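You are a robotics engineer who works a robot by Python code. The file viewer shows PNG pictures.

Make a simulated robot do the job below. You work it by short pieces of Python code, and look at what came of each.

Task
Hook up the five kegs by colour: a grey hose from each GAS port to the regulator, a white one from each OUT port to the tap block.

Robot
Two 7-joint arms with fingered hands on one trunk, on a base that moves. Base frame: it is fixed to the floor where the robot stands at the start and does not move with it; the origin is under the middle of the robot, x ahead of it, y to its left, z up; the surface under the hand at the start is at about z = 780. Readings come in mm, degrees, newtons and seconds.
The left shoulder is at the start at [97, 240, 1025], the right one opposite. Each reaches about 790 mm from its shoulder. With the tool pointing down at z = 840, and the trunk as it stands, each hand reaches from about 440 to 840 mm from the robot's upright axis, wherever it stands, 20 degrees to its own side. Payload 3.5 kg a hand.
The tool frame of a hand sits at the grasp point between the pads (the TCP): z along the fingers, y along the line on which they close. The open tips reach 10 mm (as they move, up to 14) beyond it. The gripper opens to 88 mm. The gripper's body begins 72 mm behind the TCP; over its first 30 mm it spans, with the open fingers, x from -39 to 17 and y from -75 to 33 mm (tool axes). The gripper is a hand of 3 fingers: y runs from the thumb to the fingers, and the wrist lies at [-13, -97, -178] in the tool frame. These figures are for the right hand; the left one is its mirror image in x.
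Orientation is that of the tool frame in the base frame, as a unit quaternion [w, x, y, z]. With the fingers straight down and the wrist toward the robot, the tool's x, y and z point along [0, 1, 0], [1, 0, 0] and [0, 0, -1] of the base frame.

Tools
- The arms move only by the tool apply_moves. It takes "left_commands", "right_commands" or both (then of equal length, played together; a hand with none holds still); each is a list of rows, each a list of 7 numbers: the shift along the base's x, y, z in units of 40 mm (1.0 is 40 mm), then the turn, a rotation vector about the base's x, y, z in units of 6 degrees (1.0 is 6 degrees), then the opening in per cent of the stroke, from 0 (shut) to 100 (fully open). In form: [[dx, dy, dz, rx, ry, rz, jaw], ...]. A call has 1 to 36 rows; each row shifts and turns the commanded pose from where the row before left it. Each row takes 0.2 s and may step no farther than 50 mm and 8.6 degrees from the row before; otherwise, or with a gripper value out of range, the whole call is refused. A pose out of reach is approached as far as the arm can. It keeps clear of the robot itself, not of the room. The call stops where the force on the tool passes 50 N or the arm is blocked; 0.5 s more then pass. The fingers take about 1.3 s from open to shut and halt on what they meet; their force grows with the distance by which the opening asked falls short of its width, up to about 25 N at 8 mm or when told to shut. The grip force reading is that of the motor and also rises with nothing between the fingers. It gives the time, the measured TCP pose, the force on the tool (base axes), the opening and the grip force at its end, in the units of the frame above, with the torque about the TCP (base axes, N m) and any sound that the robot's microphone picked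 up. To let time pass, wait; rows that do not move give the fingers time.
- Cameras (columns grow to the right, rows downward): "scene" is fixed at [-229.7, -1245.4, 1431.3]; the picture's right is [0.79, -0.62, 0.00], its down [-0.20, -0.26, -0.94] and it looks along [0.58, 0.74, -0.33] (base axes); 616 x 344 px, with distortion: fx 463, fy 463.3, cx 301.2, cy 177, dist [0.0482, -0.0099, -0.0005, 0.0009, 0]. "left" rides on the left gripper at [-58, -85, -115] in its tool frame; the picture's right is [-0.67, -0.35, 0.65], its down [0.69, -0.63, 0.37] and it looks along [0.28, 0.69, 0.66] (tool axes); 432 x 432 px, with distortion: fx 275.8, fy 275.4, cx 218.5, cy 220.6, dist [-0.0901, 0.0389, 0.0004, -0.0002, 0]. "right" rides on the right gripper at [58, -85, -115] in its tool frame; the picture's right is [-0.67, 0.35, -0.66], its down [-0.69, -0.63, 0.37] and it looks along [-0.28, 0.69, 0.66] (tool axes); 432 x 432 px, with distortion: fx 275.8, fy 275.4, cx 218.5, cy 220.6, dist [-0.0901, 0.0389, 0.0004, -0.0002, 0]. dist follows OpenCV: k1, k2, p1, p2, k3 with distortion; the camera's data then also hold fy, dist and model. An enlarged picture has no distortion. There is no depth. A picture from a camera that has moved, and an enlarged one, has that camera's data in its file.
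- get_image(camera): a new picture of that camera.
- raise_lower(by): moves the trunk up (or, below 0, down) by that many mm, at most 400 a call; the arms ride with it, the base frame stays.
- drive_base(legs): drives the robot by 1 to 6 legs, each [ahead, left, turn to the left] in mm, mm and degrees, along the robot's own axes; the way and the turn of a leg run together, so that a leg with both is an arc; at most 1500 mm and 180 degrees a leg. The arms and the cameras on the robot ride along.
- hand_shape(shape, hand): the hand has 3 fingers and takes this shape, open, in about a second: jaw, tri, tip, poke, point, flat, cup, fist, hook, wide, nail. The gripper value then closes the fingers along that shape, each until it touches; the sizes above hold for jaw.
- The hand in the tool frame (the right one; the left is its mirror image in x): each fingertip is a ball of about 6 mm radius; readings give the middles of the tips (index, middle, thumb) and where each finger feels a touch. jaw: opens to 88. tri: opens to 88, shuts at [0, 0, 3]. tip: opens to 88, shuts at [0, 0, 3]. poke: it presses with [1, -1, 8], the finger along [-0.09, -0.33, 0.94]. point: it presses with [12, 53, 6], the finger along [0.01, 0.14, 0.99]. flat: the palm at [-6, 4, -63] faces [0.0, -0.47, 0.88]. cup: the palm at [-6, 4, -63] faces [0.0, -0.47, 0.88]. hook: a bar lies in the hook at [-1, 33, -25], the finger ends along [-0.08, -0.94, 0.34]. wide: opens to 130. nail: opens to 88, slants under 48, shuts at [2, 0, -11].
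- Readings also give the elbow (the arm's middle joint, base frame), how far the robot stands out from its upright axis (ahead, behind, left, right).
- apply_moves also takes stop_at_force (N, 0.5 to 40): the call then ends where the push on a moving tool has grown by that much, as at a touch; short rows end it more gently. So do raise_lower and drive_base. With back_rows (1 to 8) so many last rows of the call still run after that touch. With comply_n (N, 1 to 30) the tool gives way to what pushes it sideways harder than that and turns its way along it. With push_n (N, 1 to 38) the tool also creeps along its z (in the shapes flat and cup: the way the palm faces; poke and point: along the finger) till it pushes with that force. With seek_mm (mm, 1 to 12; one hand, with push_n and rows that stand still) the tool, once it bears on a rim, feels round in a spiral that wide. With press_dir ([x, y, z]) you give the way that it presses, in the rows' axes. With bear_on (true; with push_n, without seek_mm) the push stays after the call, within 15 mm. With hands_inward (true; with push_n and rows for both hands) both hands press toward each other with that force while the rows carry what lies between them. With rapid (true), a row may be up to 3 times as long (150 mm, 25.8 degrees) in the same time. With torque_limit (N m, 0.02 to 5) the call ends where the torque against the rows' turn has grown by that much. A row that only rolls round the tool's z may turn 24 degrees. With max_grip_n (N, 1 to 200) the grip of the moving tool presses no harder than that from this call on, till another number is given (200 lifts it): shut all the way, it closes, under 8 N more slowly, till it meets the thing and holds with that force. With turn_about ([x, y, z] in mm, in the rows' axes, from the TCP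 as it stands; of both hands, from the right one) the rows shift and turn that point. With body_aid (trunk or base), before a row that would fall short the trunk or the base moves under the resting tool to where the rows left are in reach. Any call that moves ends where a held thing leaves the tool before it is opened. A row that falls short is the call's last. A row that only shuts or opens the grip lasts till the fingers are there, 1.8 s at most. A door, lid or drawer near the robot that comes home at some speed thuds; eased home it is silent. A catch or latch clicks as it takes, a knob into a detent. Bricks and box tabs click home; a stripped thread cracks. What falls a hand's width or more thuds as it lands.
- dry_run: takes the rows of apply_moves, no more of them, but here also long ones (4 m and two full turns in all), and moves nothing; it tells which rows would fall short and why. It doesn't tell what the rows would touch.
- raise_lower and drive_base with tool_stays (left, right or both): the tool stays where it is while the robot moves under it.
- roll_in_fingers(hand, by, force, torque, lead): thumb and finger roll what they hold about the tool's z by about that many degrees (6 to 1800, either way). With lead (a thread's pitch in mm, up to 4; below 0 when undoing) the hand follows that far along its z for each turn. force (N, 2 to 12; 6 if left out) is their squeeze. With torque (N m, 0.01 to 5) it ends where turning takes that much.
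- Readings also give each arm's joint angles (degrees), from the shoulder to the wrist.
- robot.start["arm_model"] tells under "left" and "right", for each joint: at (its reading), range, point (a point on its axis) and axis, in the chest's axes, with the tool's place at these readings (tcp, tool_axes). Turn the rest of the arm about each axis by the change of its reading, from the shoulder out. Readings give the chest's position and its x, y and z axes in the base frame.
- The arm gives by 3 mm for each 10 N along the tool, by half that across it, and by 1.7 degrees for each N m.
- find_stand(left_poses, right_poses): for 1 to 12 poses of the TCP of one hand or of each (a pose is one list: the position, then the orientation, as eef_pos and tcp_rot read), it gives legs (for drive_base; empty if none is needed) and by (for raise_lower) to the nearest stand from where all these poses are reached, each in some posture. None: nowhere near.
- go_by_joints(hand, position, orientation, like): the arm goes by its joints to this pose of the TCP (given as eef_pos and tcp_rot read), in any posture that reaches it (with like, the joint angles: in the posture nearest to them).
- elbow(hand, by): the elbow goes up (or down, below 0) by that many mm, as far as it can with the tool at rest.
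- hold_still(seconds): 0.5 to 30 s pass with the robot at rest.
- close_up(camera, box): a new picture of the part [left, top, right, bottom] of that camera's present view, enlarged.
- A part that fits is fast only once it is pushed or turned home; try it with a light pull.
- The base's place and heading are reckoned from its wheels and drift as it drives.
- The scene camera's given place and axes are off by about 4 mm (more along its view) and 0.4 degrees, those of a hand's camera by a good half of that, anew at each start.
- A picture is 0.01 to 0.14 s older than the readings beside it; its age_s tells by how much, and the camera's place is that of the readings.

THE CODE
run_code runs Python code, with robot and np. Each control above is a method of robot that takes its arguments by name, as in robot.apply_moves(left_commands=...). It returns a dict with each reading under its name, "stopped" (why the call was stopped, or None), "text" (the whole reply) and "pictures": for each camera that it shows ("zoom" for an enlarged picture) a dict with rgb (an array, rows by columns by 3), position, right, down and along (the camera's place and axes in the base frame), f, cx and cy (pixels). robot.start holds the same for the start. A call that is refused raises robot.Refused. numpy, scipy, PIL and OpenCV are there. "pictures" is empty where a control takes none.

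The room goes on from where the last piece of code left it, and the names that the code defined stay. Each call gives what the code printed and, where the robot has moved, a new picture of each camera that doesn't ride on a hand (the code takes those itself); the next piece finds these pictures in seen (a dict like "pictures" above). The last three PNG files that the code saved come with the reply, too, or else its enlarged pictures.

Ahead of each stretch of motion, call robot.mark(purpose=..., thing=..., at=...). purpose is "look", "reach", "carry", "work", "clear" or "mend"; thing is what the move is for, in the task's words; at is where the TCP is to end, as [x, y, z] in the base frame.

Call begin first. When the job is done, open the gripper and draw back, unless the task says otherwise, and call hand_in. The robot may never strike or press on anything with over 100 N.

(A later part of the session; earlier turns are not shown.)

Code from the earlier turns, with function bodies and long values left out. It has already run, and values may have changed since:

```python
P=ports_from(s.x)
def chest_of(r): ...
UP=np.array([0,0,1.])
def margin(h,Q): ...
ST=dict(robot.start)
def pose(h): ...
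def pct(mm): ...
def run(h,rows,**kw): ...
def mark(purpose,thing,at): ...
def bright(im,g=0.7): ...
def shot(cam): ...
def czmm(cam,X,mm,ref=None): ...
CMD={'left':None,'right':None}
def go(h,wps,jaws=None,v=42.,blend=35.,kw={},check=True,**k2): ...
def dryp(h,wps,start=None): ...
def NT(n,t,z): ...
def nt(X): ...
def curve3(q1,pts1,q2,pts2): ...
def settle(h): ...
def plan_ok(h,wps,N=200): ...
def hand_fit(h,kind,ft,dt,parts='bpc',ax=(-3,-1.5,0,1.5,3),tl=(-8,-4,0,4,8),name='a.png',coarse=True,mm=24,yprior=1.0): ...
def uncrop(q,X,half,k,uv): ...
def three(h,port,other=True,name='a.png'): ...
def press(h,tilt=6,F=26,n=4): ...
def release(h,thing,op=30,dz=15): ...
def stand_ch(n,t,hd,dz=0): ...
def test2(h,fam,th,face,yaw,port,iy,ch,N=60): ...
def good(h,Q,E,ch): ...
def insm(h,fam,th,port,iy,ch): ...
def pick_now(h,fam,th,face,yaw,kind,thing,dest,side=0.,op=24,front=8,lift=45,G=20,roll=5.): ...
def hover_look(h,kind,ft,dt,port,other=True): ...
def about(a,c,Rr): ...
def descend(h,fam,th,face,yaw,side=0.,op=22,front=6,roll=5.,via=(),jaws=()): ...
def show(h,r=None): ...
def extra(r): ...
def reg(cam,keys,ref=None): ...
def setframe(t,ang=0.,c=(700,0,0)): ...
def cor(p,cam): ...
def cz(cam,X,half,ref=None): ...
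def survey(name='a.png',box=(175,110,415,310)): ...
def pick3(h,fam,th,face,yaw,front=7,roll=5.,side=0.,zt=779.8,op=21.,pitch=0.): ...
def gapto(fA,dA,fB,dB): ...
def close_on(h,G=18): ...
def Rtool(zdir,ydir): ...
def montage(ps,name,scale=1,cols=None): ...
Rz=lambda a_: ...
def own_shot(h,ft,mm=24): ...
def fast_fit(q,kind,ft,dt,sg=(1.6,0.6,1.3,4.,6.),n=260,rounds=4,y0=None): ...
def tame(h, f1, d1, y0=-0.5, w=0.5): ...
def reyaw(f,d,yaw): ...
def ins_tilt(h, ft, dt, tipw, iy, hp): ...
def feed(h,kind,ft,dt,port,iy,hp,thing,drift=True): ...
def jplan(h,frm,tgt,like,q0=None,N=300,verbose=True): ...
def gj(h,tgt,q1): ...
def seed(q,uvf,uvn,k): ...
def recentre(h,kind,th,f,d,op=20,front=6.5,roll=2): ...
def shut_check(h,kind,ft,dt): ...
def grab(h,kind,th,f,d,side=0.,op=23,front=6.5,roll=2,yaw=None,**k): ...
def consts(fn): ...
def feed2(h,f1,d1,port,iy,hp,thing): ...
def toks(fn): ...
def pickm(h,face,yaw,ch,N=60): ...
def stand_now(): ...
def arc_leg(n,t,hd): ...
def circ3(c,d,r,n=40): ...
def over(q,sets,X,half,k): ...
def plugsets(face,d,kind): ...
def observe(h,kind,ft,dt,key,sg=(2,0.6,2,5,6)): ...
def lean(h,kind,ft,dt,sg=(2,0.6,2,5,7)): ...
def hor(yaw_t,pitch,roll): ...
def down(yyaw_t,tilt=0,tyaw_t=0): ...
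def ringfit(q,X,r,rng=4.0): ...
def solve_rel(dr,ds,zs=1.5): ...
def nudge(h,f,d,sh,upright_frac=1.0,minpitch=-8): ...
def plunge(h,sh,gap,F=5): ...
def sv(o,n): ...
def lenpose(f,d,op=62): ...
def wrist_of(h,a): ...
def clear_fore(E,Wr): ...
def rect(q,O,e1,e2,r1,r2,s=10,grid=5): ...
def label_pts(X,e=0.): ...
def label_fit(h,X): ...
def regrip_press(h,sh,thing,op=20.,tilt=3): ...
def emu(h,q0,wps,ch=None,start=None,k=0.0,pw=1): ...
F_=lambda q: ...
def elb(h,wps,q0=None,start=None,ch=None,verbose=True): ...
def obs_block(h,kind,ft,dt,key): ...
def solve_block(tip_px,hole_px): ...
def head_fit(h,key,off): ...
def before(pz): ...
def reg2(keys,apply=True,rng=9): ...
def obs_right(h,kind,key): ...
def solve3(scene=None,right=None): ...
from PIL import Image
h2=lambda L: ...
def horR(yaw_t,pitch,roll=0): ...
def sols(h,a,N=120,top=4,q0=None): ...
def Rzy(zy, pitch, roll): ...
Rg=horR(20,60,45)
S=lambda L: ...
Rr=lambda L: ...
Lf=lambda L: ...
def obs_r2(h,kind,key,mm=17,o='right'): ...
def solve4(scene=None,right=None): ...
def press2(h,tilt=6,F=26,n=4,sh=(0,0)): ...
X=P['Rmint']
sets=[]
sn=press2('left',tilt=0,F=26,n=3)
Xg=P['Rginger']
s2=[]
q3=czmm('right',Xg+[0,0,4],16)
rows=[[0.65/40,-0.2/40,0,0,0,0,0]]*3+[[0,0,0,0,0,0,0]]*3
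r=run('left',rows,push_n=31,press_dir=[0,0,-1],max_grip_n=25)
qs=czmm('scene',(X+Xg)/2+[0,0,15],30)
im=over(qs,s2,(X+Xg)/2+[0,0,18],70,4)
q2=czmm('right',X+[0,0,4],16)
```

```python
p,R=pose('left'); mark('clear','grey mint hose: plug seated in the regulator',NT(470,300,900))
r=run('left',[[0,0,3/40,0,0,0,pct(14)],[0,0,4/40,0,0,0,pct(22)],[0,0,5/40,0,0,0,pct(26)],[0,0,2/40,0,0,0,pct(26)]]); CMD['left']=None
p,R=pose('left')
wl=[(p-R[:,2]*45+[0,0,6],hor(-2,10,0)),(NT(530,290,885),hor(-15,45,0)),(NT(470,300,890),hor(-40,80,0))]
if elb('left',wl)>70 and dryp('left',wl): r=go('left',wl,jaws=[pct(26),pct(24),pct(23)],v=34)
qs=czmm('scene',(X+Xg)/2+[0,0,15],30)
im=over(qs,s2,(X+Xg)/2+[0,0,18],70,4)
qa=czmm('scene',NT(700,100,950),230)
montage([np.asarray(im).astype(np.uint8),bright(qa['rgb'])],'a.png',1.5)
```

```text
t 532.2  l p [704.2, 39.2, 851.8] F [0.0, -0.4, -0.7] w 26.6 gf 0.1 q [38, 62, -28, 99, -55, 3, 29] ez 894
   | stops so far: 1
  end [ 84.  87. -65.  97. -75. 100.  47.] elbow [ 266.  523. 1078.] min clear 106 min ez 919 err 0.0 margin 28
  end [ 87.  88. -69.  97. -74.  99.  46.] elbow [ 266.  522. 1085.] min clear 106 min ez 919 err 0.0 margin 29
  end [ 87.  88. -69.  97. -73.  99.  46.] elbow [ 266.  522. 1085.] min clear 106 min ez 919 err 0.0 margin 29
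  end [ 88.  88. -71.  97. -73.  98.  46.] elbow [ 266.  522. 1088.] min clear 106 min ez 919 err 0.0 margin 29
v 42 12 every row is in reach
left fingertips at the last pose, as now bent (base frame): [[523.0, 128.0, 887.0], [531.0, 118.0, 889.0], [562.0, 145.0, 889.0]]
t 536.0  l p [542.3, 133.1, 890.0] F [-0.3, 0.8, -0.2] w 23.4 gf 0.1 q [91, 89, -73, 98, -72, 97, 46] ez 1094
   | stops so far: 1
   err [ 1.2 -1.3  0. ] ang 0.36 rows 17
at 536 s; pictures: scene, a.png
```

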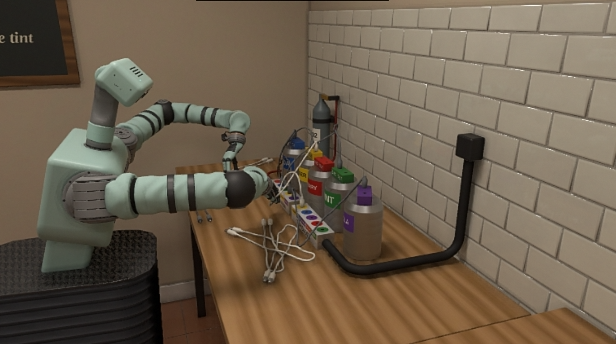

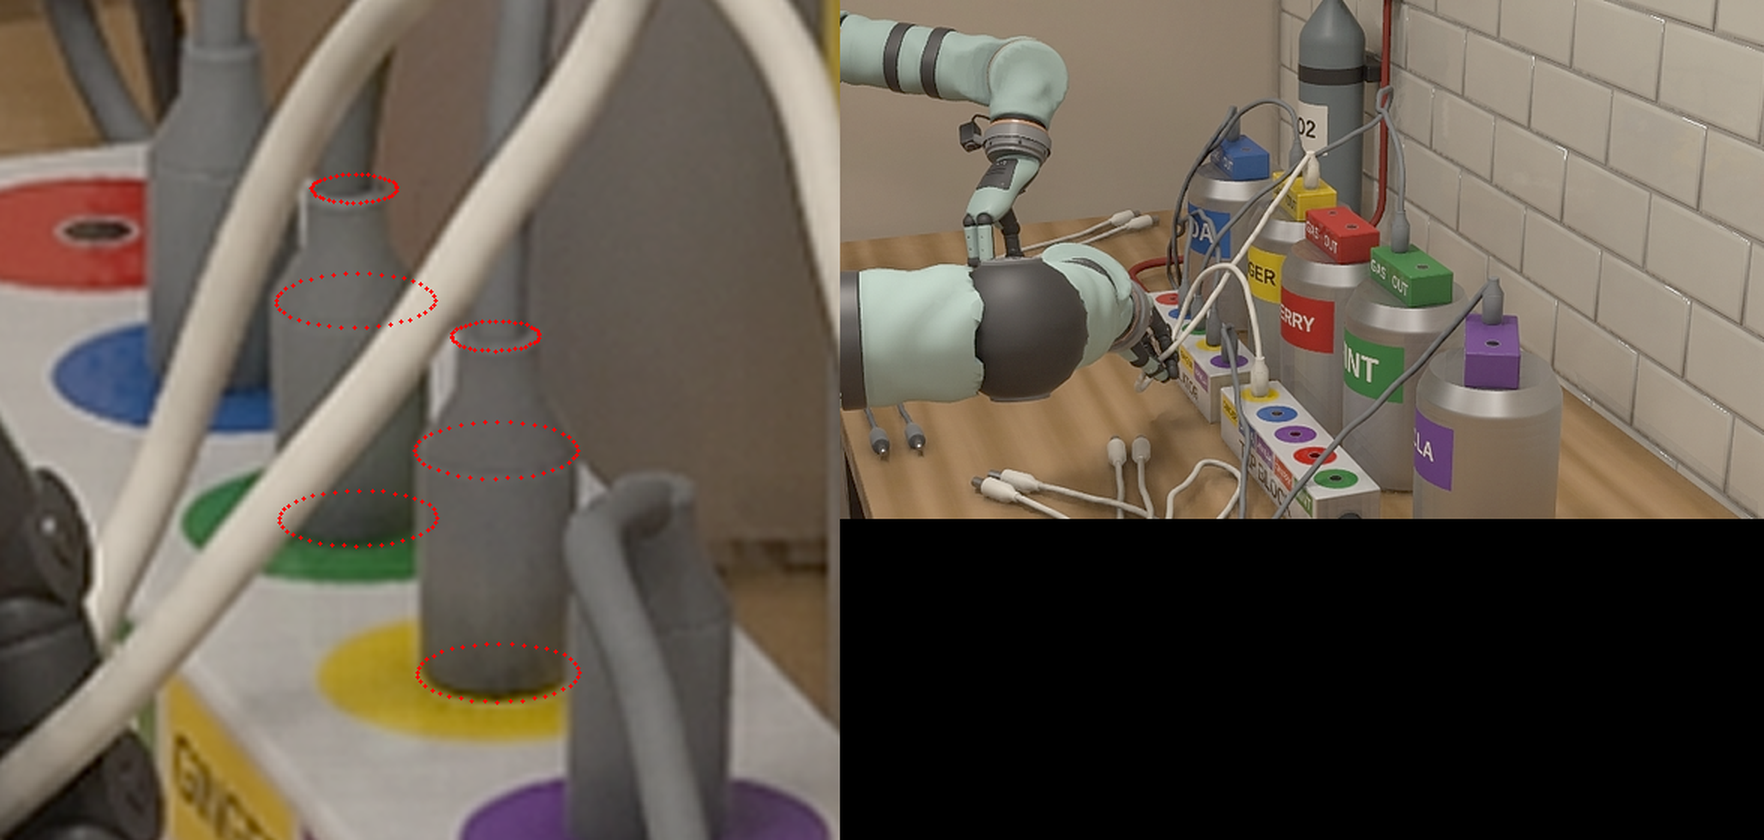

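```python
a1=(NT(585,215,820),Rg)
wr=[a1,(a1[0]-Rg[:,2]*60,Rg),(NT(520,40,950),horR(10,65,35))]
if dryp('right',wr):
    mark('clear','white ginger hose: let its loop go back',a1[0])
    r=go('right',[a1],v=26,kw=dict(max_grip_n=8))
    r=run('right',[[0,0,0,0,0,0,pct(30)]]); CMD['right']=None
    mark('reach','grey vanilla hose: hold it clear of the tap block',wr[-1][0])
    r=go('right',wr[1:],jaws=[pct(30),pct(30)],v=34)
qa=czmm('scene',NT(600,0,850),220); qb=shot('right'); qc=shot('left')
montage([bright(qa['rgb']),bright(qb['rgb']),bright(qc['rgb'])],'a.png',1.2)
```

```text
v 42 8 every row is in reach
right fingertips at the last pose, as now bent (base frame): [[506.0, -122.0, 947.0], [513.0, -134.0, 951.0], [506.0, -128.0, 949.0]]
t 537.6  r p [622.4, 18.1, 821.3] F [-1.1, 0.3, -0.4] w 0.0 gf 8.0 q [105, 16, -90, 72, -152, 30, -145] ez 1025
   | stops so far: 1
   err [-0.6  0.9  1.3] ang 0.23 rows 6
t 538.7  r p [622.3, 17.6, 821.6] F [-0.1, 0.2, 0.1] w 29.5 gf 0.1 q [105, 17, -90, 73, -152, 30, -145] ez 1027
   | stops so far: 1
t 541.0  r p [508.1, -128.6, 948.6] F [2.4, 1.1, 0.6] w 31.1 gf 0.0 q [123, 55, -95, 113, -127, 36, -156] ez 1161
   | stops so far: 1
   err [ 2.5 -0.7 -1.4] ang 0.28 rows 9
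at 541 s; pictures: scene, a.png
```

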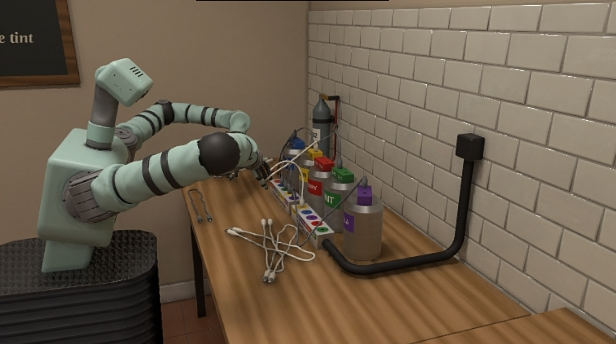

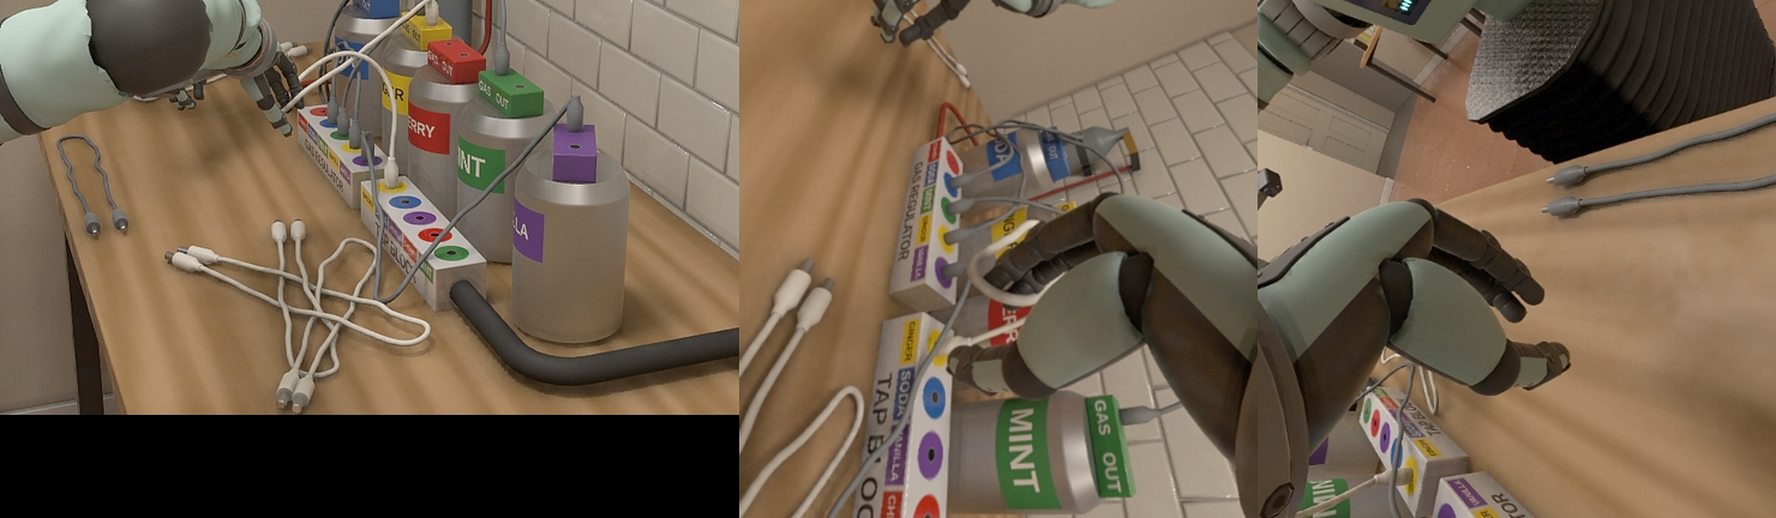

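```python
p,R=pose('right')
qa=czmm('scene',p+[40,60,0],110); qb=czmm('right',p+R@[0,15,-15],45)
montage([bright(qa['rgb']),bright(qb['rgb'])],'a.png',1.8)
print(ST['right_fingertips'], ST.get('right_touch'), R.round(2))
```

```text
[[5.6, 23.0, 4.7], [-9.1, 23.4, 4.8], [-0.1, -22.6, 2.0]] None [[-0.7  0.6  0.4]
 [ 0.7  0.7 -0.1]
 [-0.3  0.2 -0.9]]
at 541 s; pictures: a.png
```

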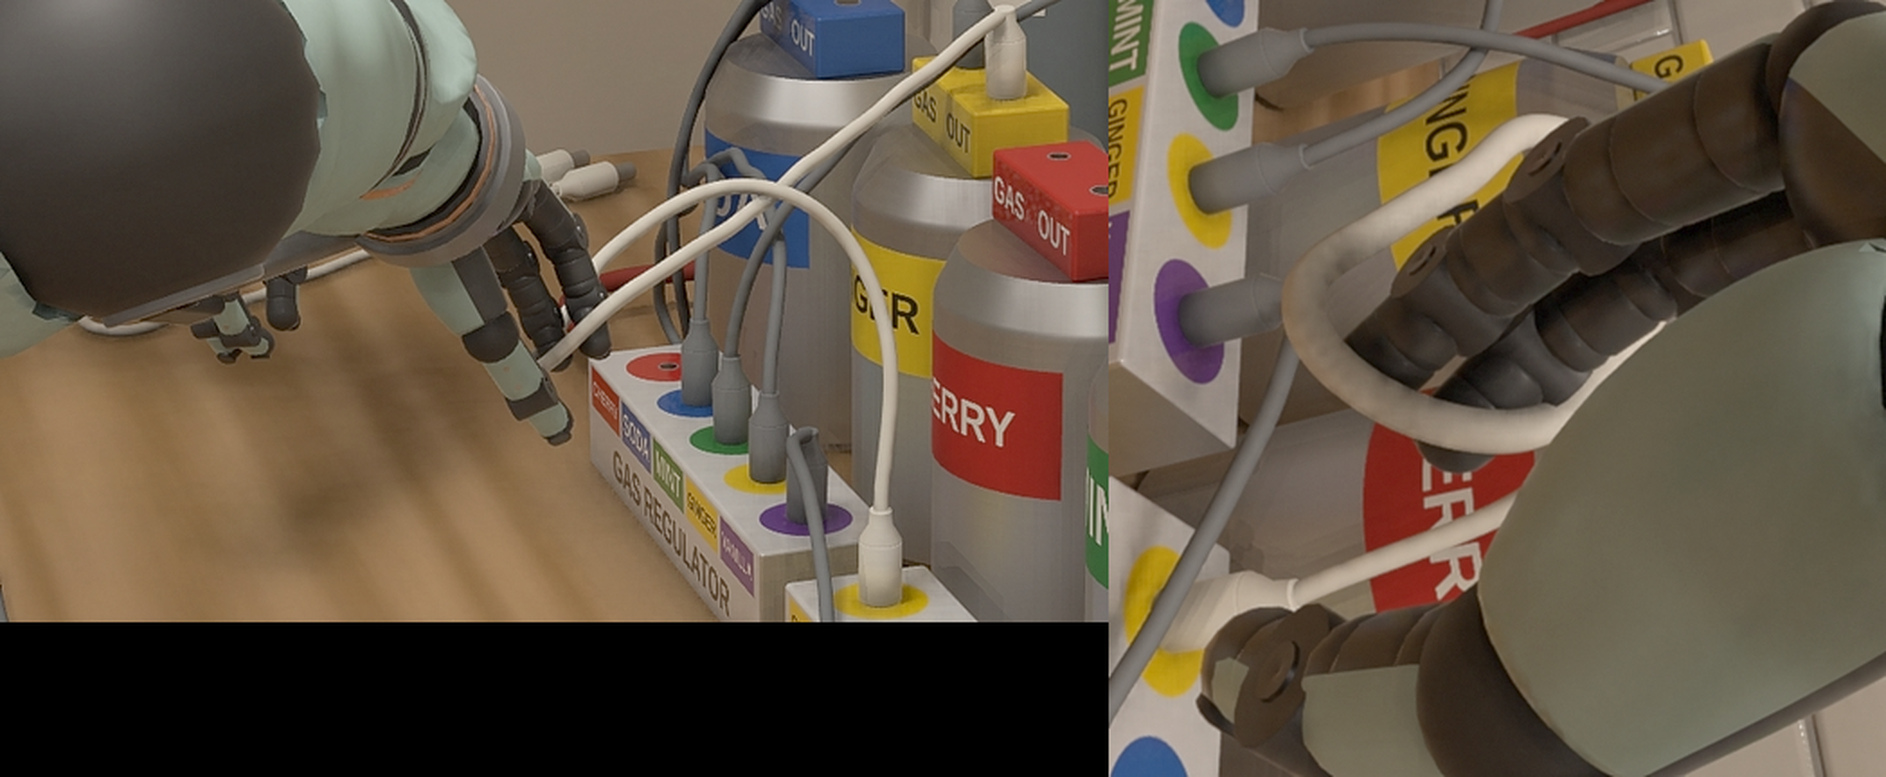

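```python
p,R=pose('right'); tg=p-R[:,2]*32+R[:,1]*14
mark('mend','white ginger hose: free its loop from the fingers',tg)
r=go('right',[(p+R[:,1]*10-R[:,2]*4,R),(tg,R)],jaws=[pct(70),pct(80)],v=8,blend=6)
qa=czmm('scene',NT(600,100,900),200); qb=shot('right')
montage([bright(qa['rgb']),bright(qb['rgb'])],'a.png',1.6)
```

```text
t 542.9  r p [505.9, -115.8, 979.6] F [0.4, -0.6, -1.0] w 80.2 gf 0.1 q [127, 55, -94, 112, -121, 38, -159] ez 1184
   | stops so far: 1
   err [ 2.2  0.7 -1.5] ang 0.11 rows 7
at 543 s; pictures: scene, a.png
```

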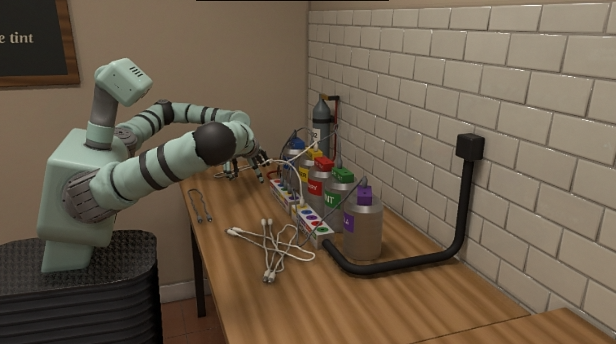

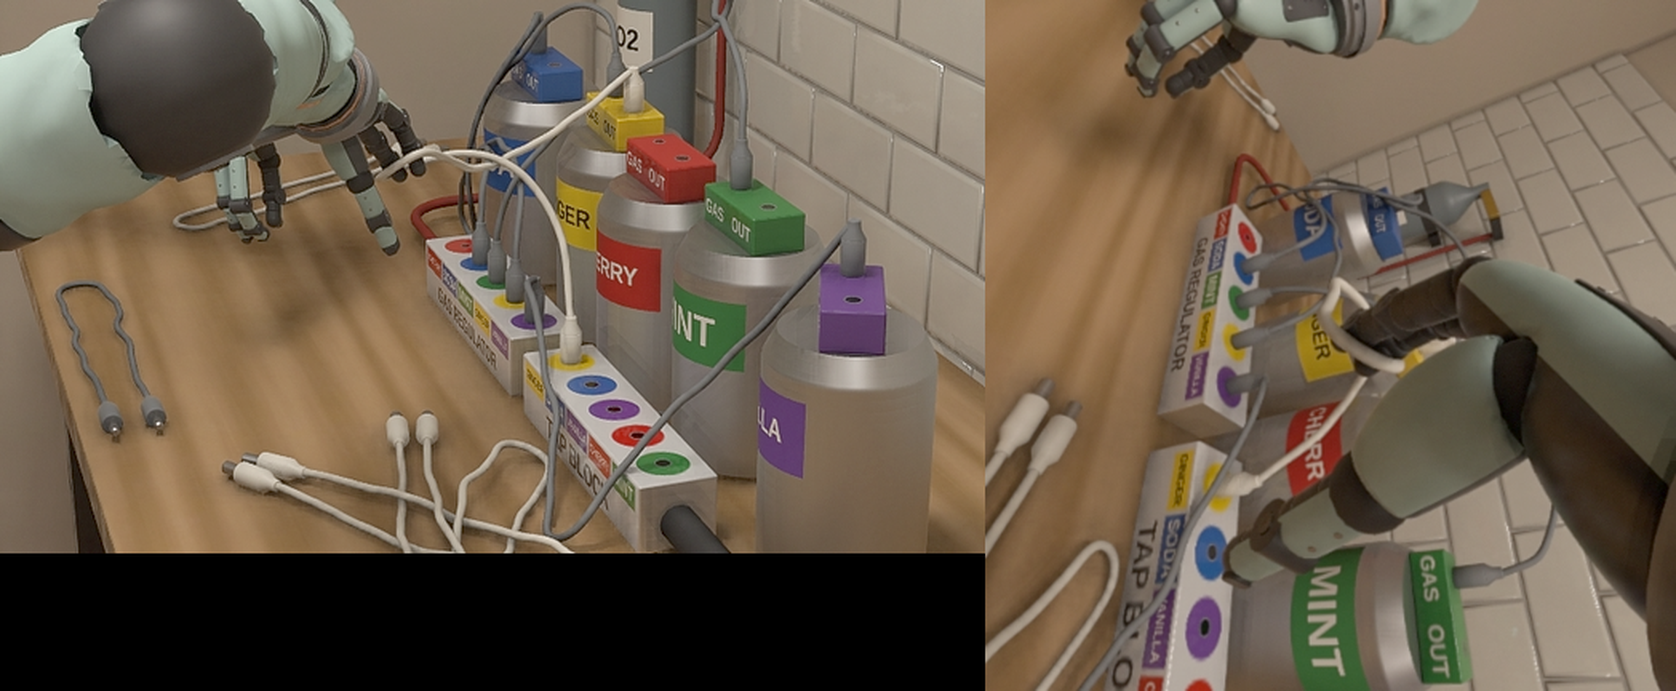

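```python
p,R=pose('right'); Xf=p+R@[0,45,0]
qa=czmm('scene',Xf,60); qb=czmm('right',Xf,45)
montage([bright(qa['rgb']),bright(qb['rgb'])],'a.png',1.8)
print(ST['right_fingertips'], ST.get('right_touch'), nt(Xf), [nt(R[:,i])-nt(np.zeros(3)) for i in range(3)])
```

```text
[[5.6, 45.7, 3.5], [-8.8, 46.2, 3.0], [0.5, -46.9, 2.5]] None [533.1  92.  990.5] [array([-0.8,  0.4, -0.3]), array([0.4, 0.9, 0.2]), array([ 0.4,  0.1, -0.9])]
at 543 s; pictures: a.png
```

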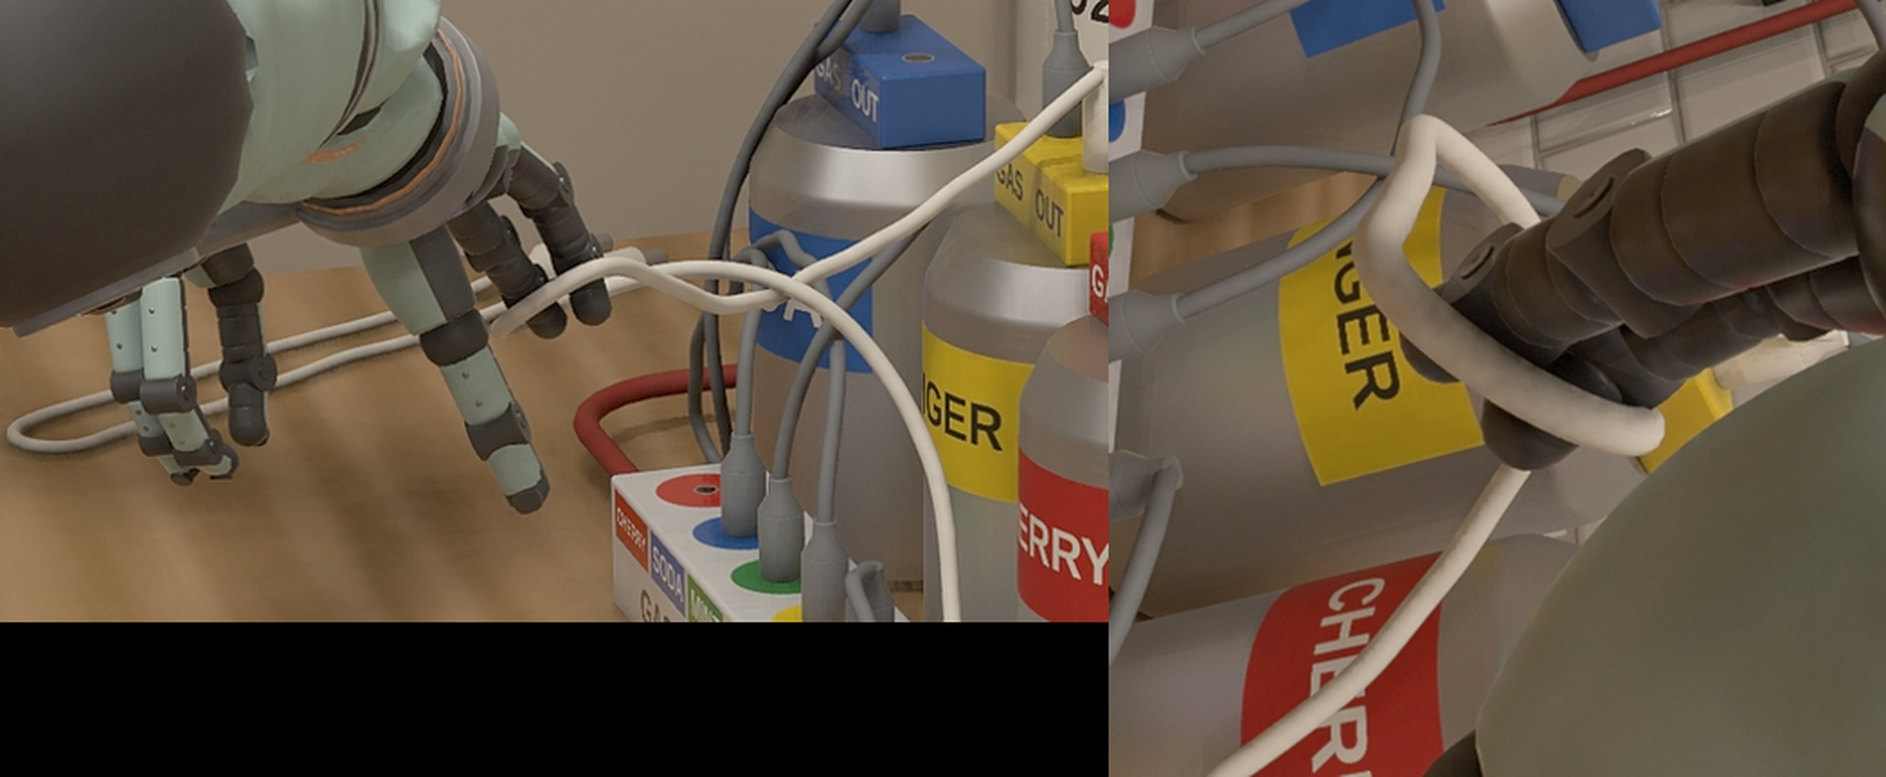

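```python
p,R=pose('right'); R1=horR(10,48,35); tip0=p+R@[0,46,3]
tip1=tip0-R1[:,2]*42+[0,0,8]; tg=(tip1-R1@[0,46,3],R1)
if dryp('right',[tg]):
    mark('mend','white ginger hose: free its loop from the fingers',tg[0])
    r=go('right',[tg],v=22)
qa=czmm('scene',NT(600,100,900),200); qb=shot('right')
montage([bright(qa['rgb']),bright(qb['rgb'])],'a.png',1.6)
```

```text
v 42 3 every row is in reach
right fingertips at the last pose, as now bent (base frame): [[508.0, -75.0, 1024.0], [515.0, -84.0, 1031.0], [459.0, -147.0, 991.0]]
t 544.7  r p [483.4, -112.6, 1008.2] F [3.5, 0.5, -1.1] w 80.3 gf 0.0 q [123, 59, -88, 126, -157, 49, -143] ez 1166
   | stops so far: 1
   err [ 1.7 -0.4 -3.6] ang 0.11 rows 7
at 545 s; pictures: scene, a.png
```

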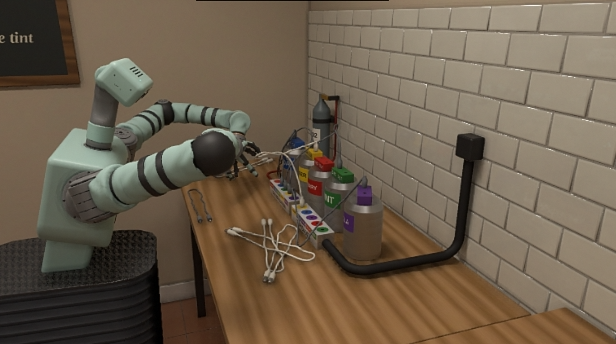

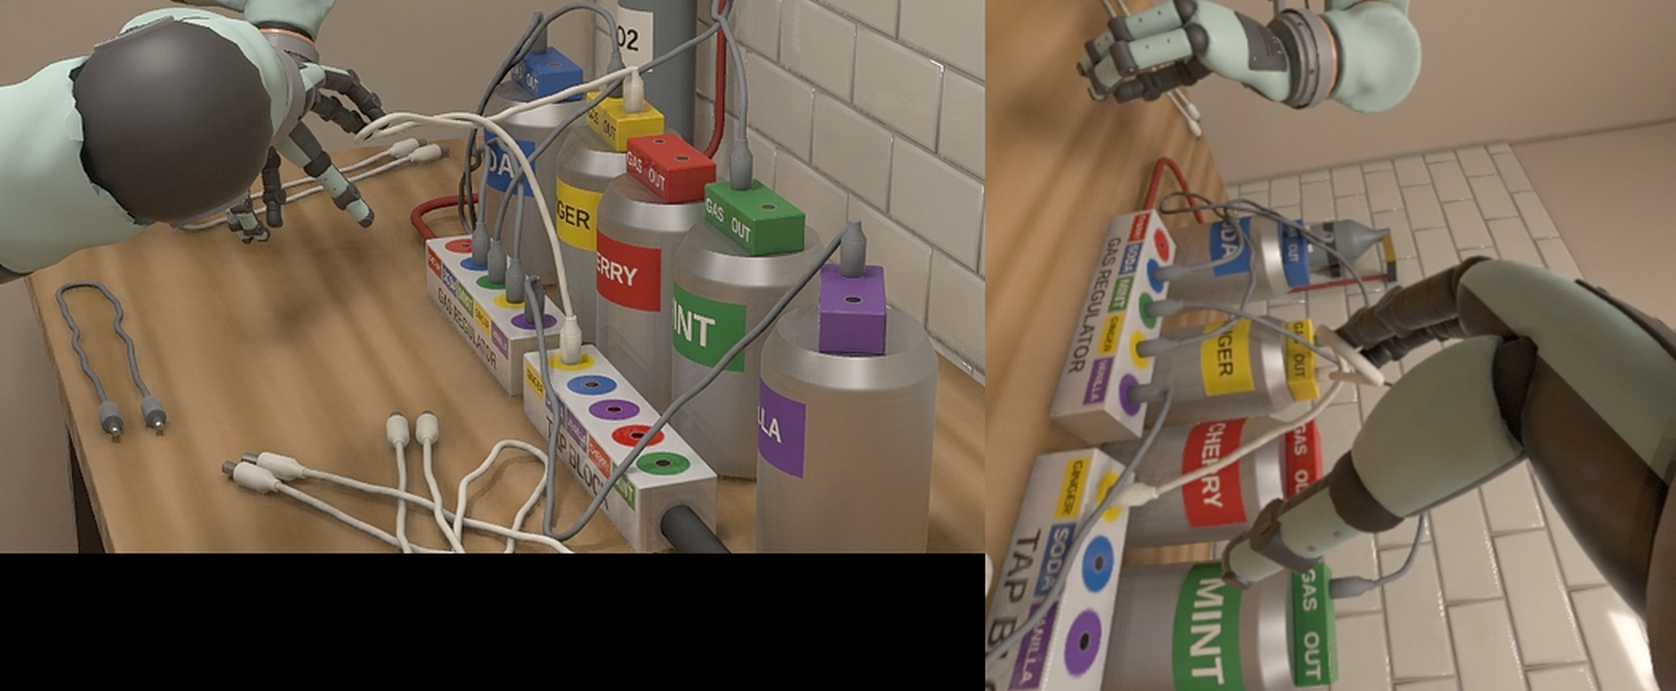

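```python
p,R=pose('right'); Xf=p+R@[0,45,0]
qa=czmm('scene',Xf,35); qb=czmm('right',Xf,30)
montage([bright(qa['rgb']),bright(qb['rgb'])],'a.png',1.8)
print(ST['right_fingertips'], ST['text'][ST['text'].find('right_eef'):][:600], nt(Xf), [(nt(R[:,i])-nt(np.zeros(3))).round(2) for i in range(3)])
```

```text
[[5.6, 45.7, 3.5], [-9.4, 46.4, 4.2], [0.5, -46.9, 2.5]] right_eef_pos: [483.4, -112.6, 1008.2]
right_tcp_rot: [0.348, 0.347, 0.867, 0.082]
right_force: [3.5, 0.5, -1.1]
right_ft_torque: [0.01, 0.09, -0.05]
right_grip_width: 80.3
right_grip_force: 0.0
right_shape: jaw
right_fingertips: [[5.6, 45.7, 3.5], [-9.4, 46.4, 4.2], [0.5, -46.9, 2.5]]
right_joint angles: [123.1, 59.4, -87.8, 125.9, -156.6, 48.9, -142.9]
right_elbow: [176.4, -423.1, 1166.2]
right joints allow a turn about the tool's z of: [0.0, -20.0]
trunk travel left (down, up): [-125.0, 329.0]
robot x, y, heading: [-14.8, 54.9, -22.5]
stands out: [574.0, 256.0, 568.0, 428.0]
chest position: [ 506.6   87.1 1025.5] [array([-0.7,  0.5, -0.6]), array([0.3, 0.9, 0.4]), array([ 0.7,  0.1, -0.7])]
at 545 s; pictures: a.png
```

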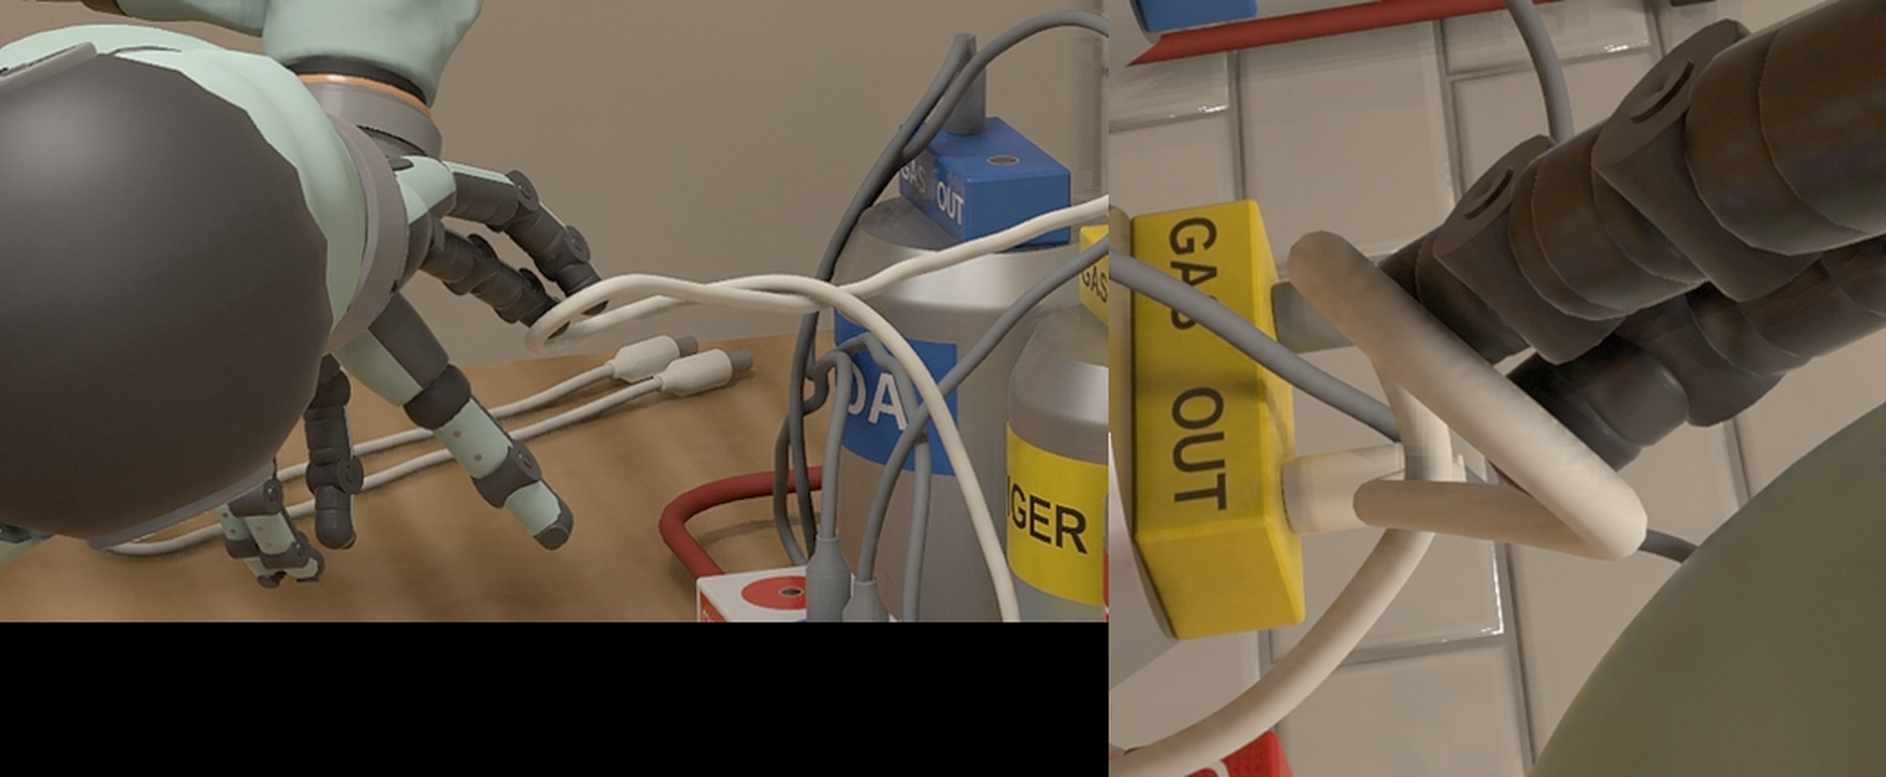

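```python
p,R=pose('right'); tip0=p+R@[0,46,3]; dn=lambda n,t,z: NT(n,t,z)-NT(0,0,0)
for R1 in (horR(10,30,20),horR(5,32,15),horR(10,38,25)):
    t1=tip0+dn(16,9,2); t2=tip0+dn(18,8,40)
    wr=[(t1-R@[0,46,3],R),(t2-R1@[0,46,3],R1)]
    if dryp('right',wr): break
else: raise SystemExit
mark('mend','white ginger hose: free its loop from the fingers',wr[-1][0])
r=go('right',wr,jaws=[pct(84),pct(87)],v=16,blend=6)
qa=czmm('scene',NT(600,100,950),200); qb=shot('right')
montage([bright(qa['rgb']),bright(qb['rgb'])],'a.png',1.6)
```

```text
v 42 4 every row is in reach
right fingertips at the last pose, as now bent (base frame): [[528.0, -74.0, 1062.0], [535.0, -79.0, 1073.0], [500.0, -160.0, 1039.0]]
t 547.4  r p [511.6, -116.3, 1054.1] F [0.7, 0.3, 1.4] w 81.8 gf 0.1 q [126, 60, -90, 122, -164, 39, -154] ez 1179
   | stops so far: 1
   err [-1.6  1.6  2.6] ang 0.35 rows 11
at 547 s; pictures: scene, a.png
```

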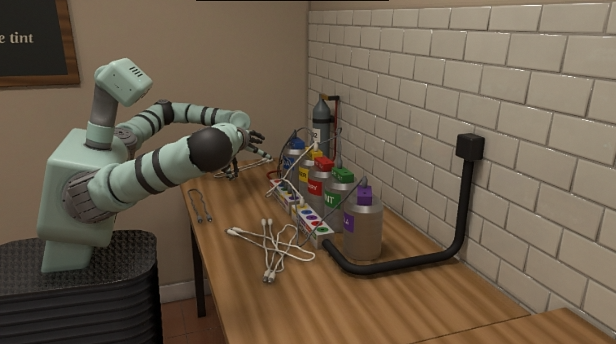

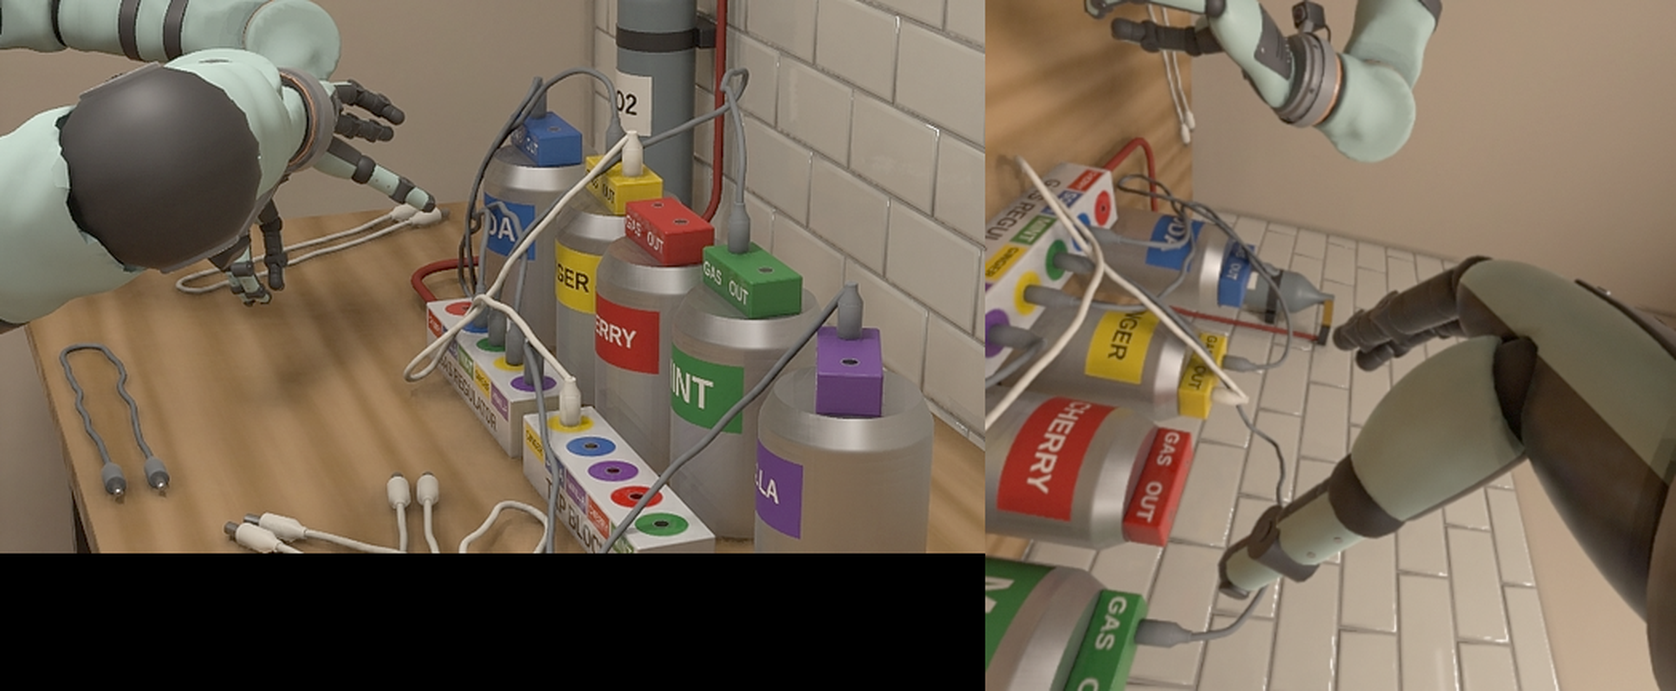

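```python
ch=chest_of(ST); q0r=np.array(ST['right_joint angles'])
qa=czmm('scene',NT(660,-60,880),150)
Image.fromarray(bright(qa['rgb'])).resize((1232,692),Image.LANCZOS).save('a.png')
for (zy,pt,rl) in [(-37,46,0),(-30,50,20),(-20,50,35),(-15,55,30)]:
    Rv=horR(zy,pt,rl); print(zy,pt,rl,[(nt(Rv[:,i])-nt(np.zeros(3))).round(2) for i in range(3)])
    G=(NT(660,-88,886)+Rv[:,2]*14,Rv); sols('right',G,q0=q0r,top=3)
    wr=[(G[0]-Rv[:,2]*60,Rv),G,(NT(585,-120,1050),Rv)]
    o=emu('right',q0r,wr,k=3,pw=3); print('  emu',o[len(o)//2,:7].round(),o[-1,:7].round(), o[:,11].max().round(1), margin('right',o[:,:7]).min().round()); dryp('right',wr)
```

```text
-37 46 0 [array([-0.6,  0.4, -0.7]), array([0.6, 0.8, 0. ]), array([ 0.6, -0.4, -0.7])]
    [ 75.  34. -40.  88.  51. -80.   7.] m 56 elbow [ 329. -301.  926.] dq 214.0
    [106.  49. -90.  89.  58. -54.  32.] m 55 elbow [ 343. -320. 1080.] dq 221.0
    [ 126.   44. -120.   89. -145.   38. -150.] m 19 elbow [ 340. -276. 1157.] dq 33.0
  emu [ 122.   48. -109.   93. -146.   48. -161.] [ 156.   58. -129.  106. -116.   40. -170.] 0.0 2.0
v 42 11 every row is in reach
right fingertips at the last pose, as now bent (base frame): [[554.0, -272.0, 1047.0], [561.0, -279.0, 1057.0], [477.0, -329.0, 1051.0]]
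-30 50 20 [array([-0.5,  0.7, -0.6]), array([0.7, 0.7, 0.2]), array([ 0.6, -0.3, -0.8])]
    [ 69.  30. -32.  91.  40. -77.  17.] m 53 elbow [ 314. -294.  891.] dq 204.0
    [107.  50. -95.  92.  45. -52.  58.] m 52 elbow [ 339. -326. 1085.] dq 212.0
    [ 118.   48. -111.   92. -162.   46. -133.] m 2 elbow [ 340. -304. 1129.] dq 29.0
  emu [ 119.   51. -103.   99. -160.   54. -143.] [ 140.   67. -107.  111. -136.   55. -158.] 1.2 2.0
v 42 12 every row is in reach
right fingertips at the last pose, as now bent (base frame): [[557.0, -277.0, 1058.0], [562.0, -287.0, 1067.0], [474.0, -322.0, 1040.0]]
-20 50 35 [array([-0.4,  0.8, -0.5]), array([0.7, 0.6, 0.4]), array([ 0.6, -0.2, -0.8])]
    [ 64.  30. -29.  93.  34. -70.  20.] m 51 elbow [ 300. -297.  872.] dq 198.0
    [ 94.  52. -79.  95.  35. -54.  61.] m 49 elbow [ 330. -349. 1033.] dq 215.0
    [ 128.   43. -130.   94.   22.  -42.  108.] m 17 elbow [ 337. -273. 1166.] dq 262.0
  emu [ 128.   56. -118.  102. -162.   44. -121.] [ 129.   71.  -96.  115. -147.   57. -149.] 73.4 2.0
v 42 12 right hand would fall short: row 3, 4, 5, 6, 7 (row 3: joint 5, 7 at its end (1 is at the shoulder); short by 29.0 mm and 6.0 degrees; another posture of the arm reaches the last pose; with body_aid the robot looks for a place from which the rows are in reach)
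right fingertips at the last pose, as now bent (base frame): [[557.0, -280.0, 1065.0], [561.0, -291.0, 1073.0], [475.0, -319.0, 1033.0]]
-15 55 30 [array([-0.6,  0.7, -0.5]), array([0.6, 0.7, 0.3]), array([ 0.6, -0.1, -0.8])]
    [ 67.  32. -27.  90.  51. -69.   7.] m 54 elbow [ 307. -305.  887.] dq 214.0
    [ 96.  53. -79.  91.  49. -42.  40.] m 53 elbow [ 327. -355. 1042.] dq 213.0
    [ 128.   46. -128.   91.   19.  -25.   95.] m 19 elbow [ 333. -288. 1165.] dq 249.0
  emu [ 110.   57.  -94.   97. -153.   40. -148.] [ 133.   73. -100.  110. -125.   44. -164.] 0.2 2.0
v 42 11 every row is in reach
right fingertips at the last pose, as now bent (base frame): [[554.0, -273.0, 1061.0], [561.0, -284.0, 1069.0], [477.0, -325.0, 1037.0]]
at 547 s; pictures: scene, a.png
```

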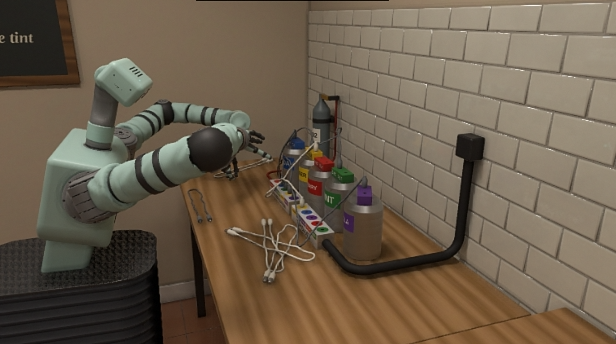

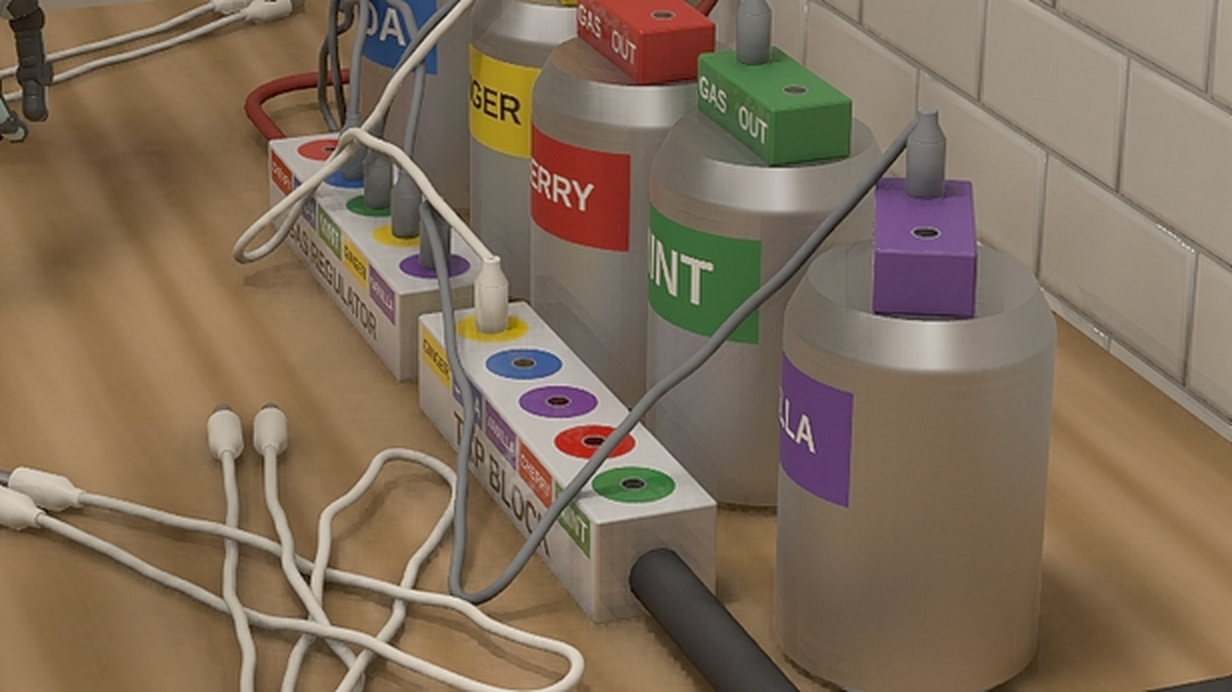

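```python
Rv=horR(-15,57,28); H=(NT(655,-105,886)-Rv[:,2]*70,Rv)
wr=[(NT(545,-30,1020),horR(-3,48,24)),H]
if dryp('right',wr):
    mark('reach','grey vanilla hose: hold it clear of the tap block',NT(663,-105,875))
    r=go('right',wr,jaws=[pct(50),pct(34)],v=36)
qa=czmm('scene',NT(660,-90,880),130); qb=shot('right')
Image.fromarray(bright(qa['rgb'])).resize((1232,692),Image.LANCZOS).save('a.png')
Image.fromarray(bright(qb['rgb'])).resize((864,864),Image.LANCZOS).save('b.png')
```

```text
v 42 6 every row is in reach
right fingertips at the last pose, as now bent (base frame): [[593.0, -260.0, 954.0], [600.0, -270.0, 962.0], [517.0, -313.0, 933.0]]
t 550.2  r p [556.1, -287.3, 947.8] F [-0.5, -0.7, 0.3] w 32.3 gf 0.0 q [120, 64, -99, 105, -140, 39, -153] ez 1150
   | stops so far: 1
   err [0.6 0.  3.1] ang 0.39 rows 9
at 550 s; pictures: scene, a.png, b.png
```

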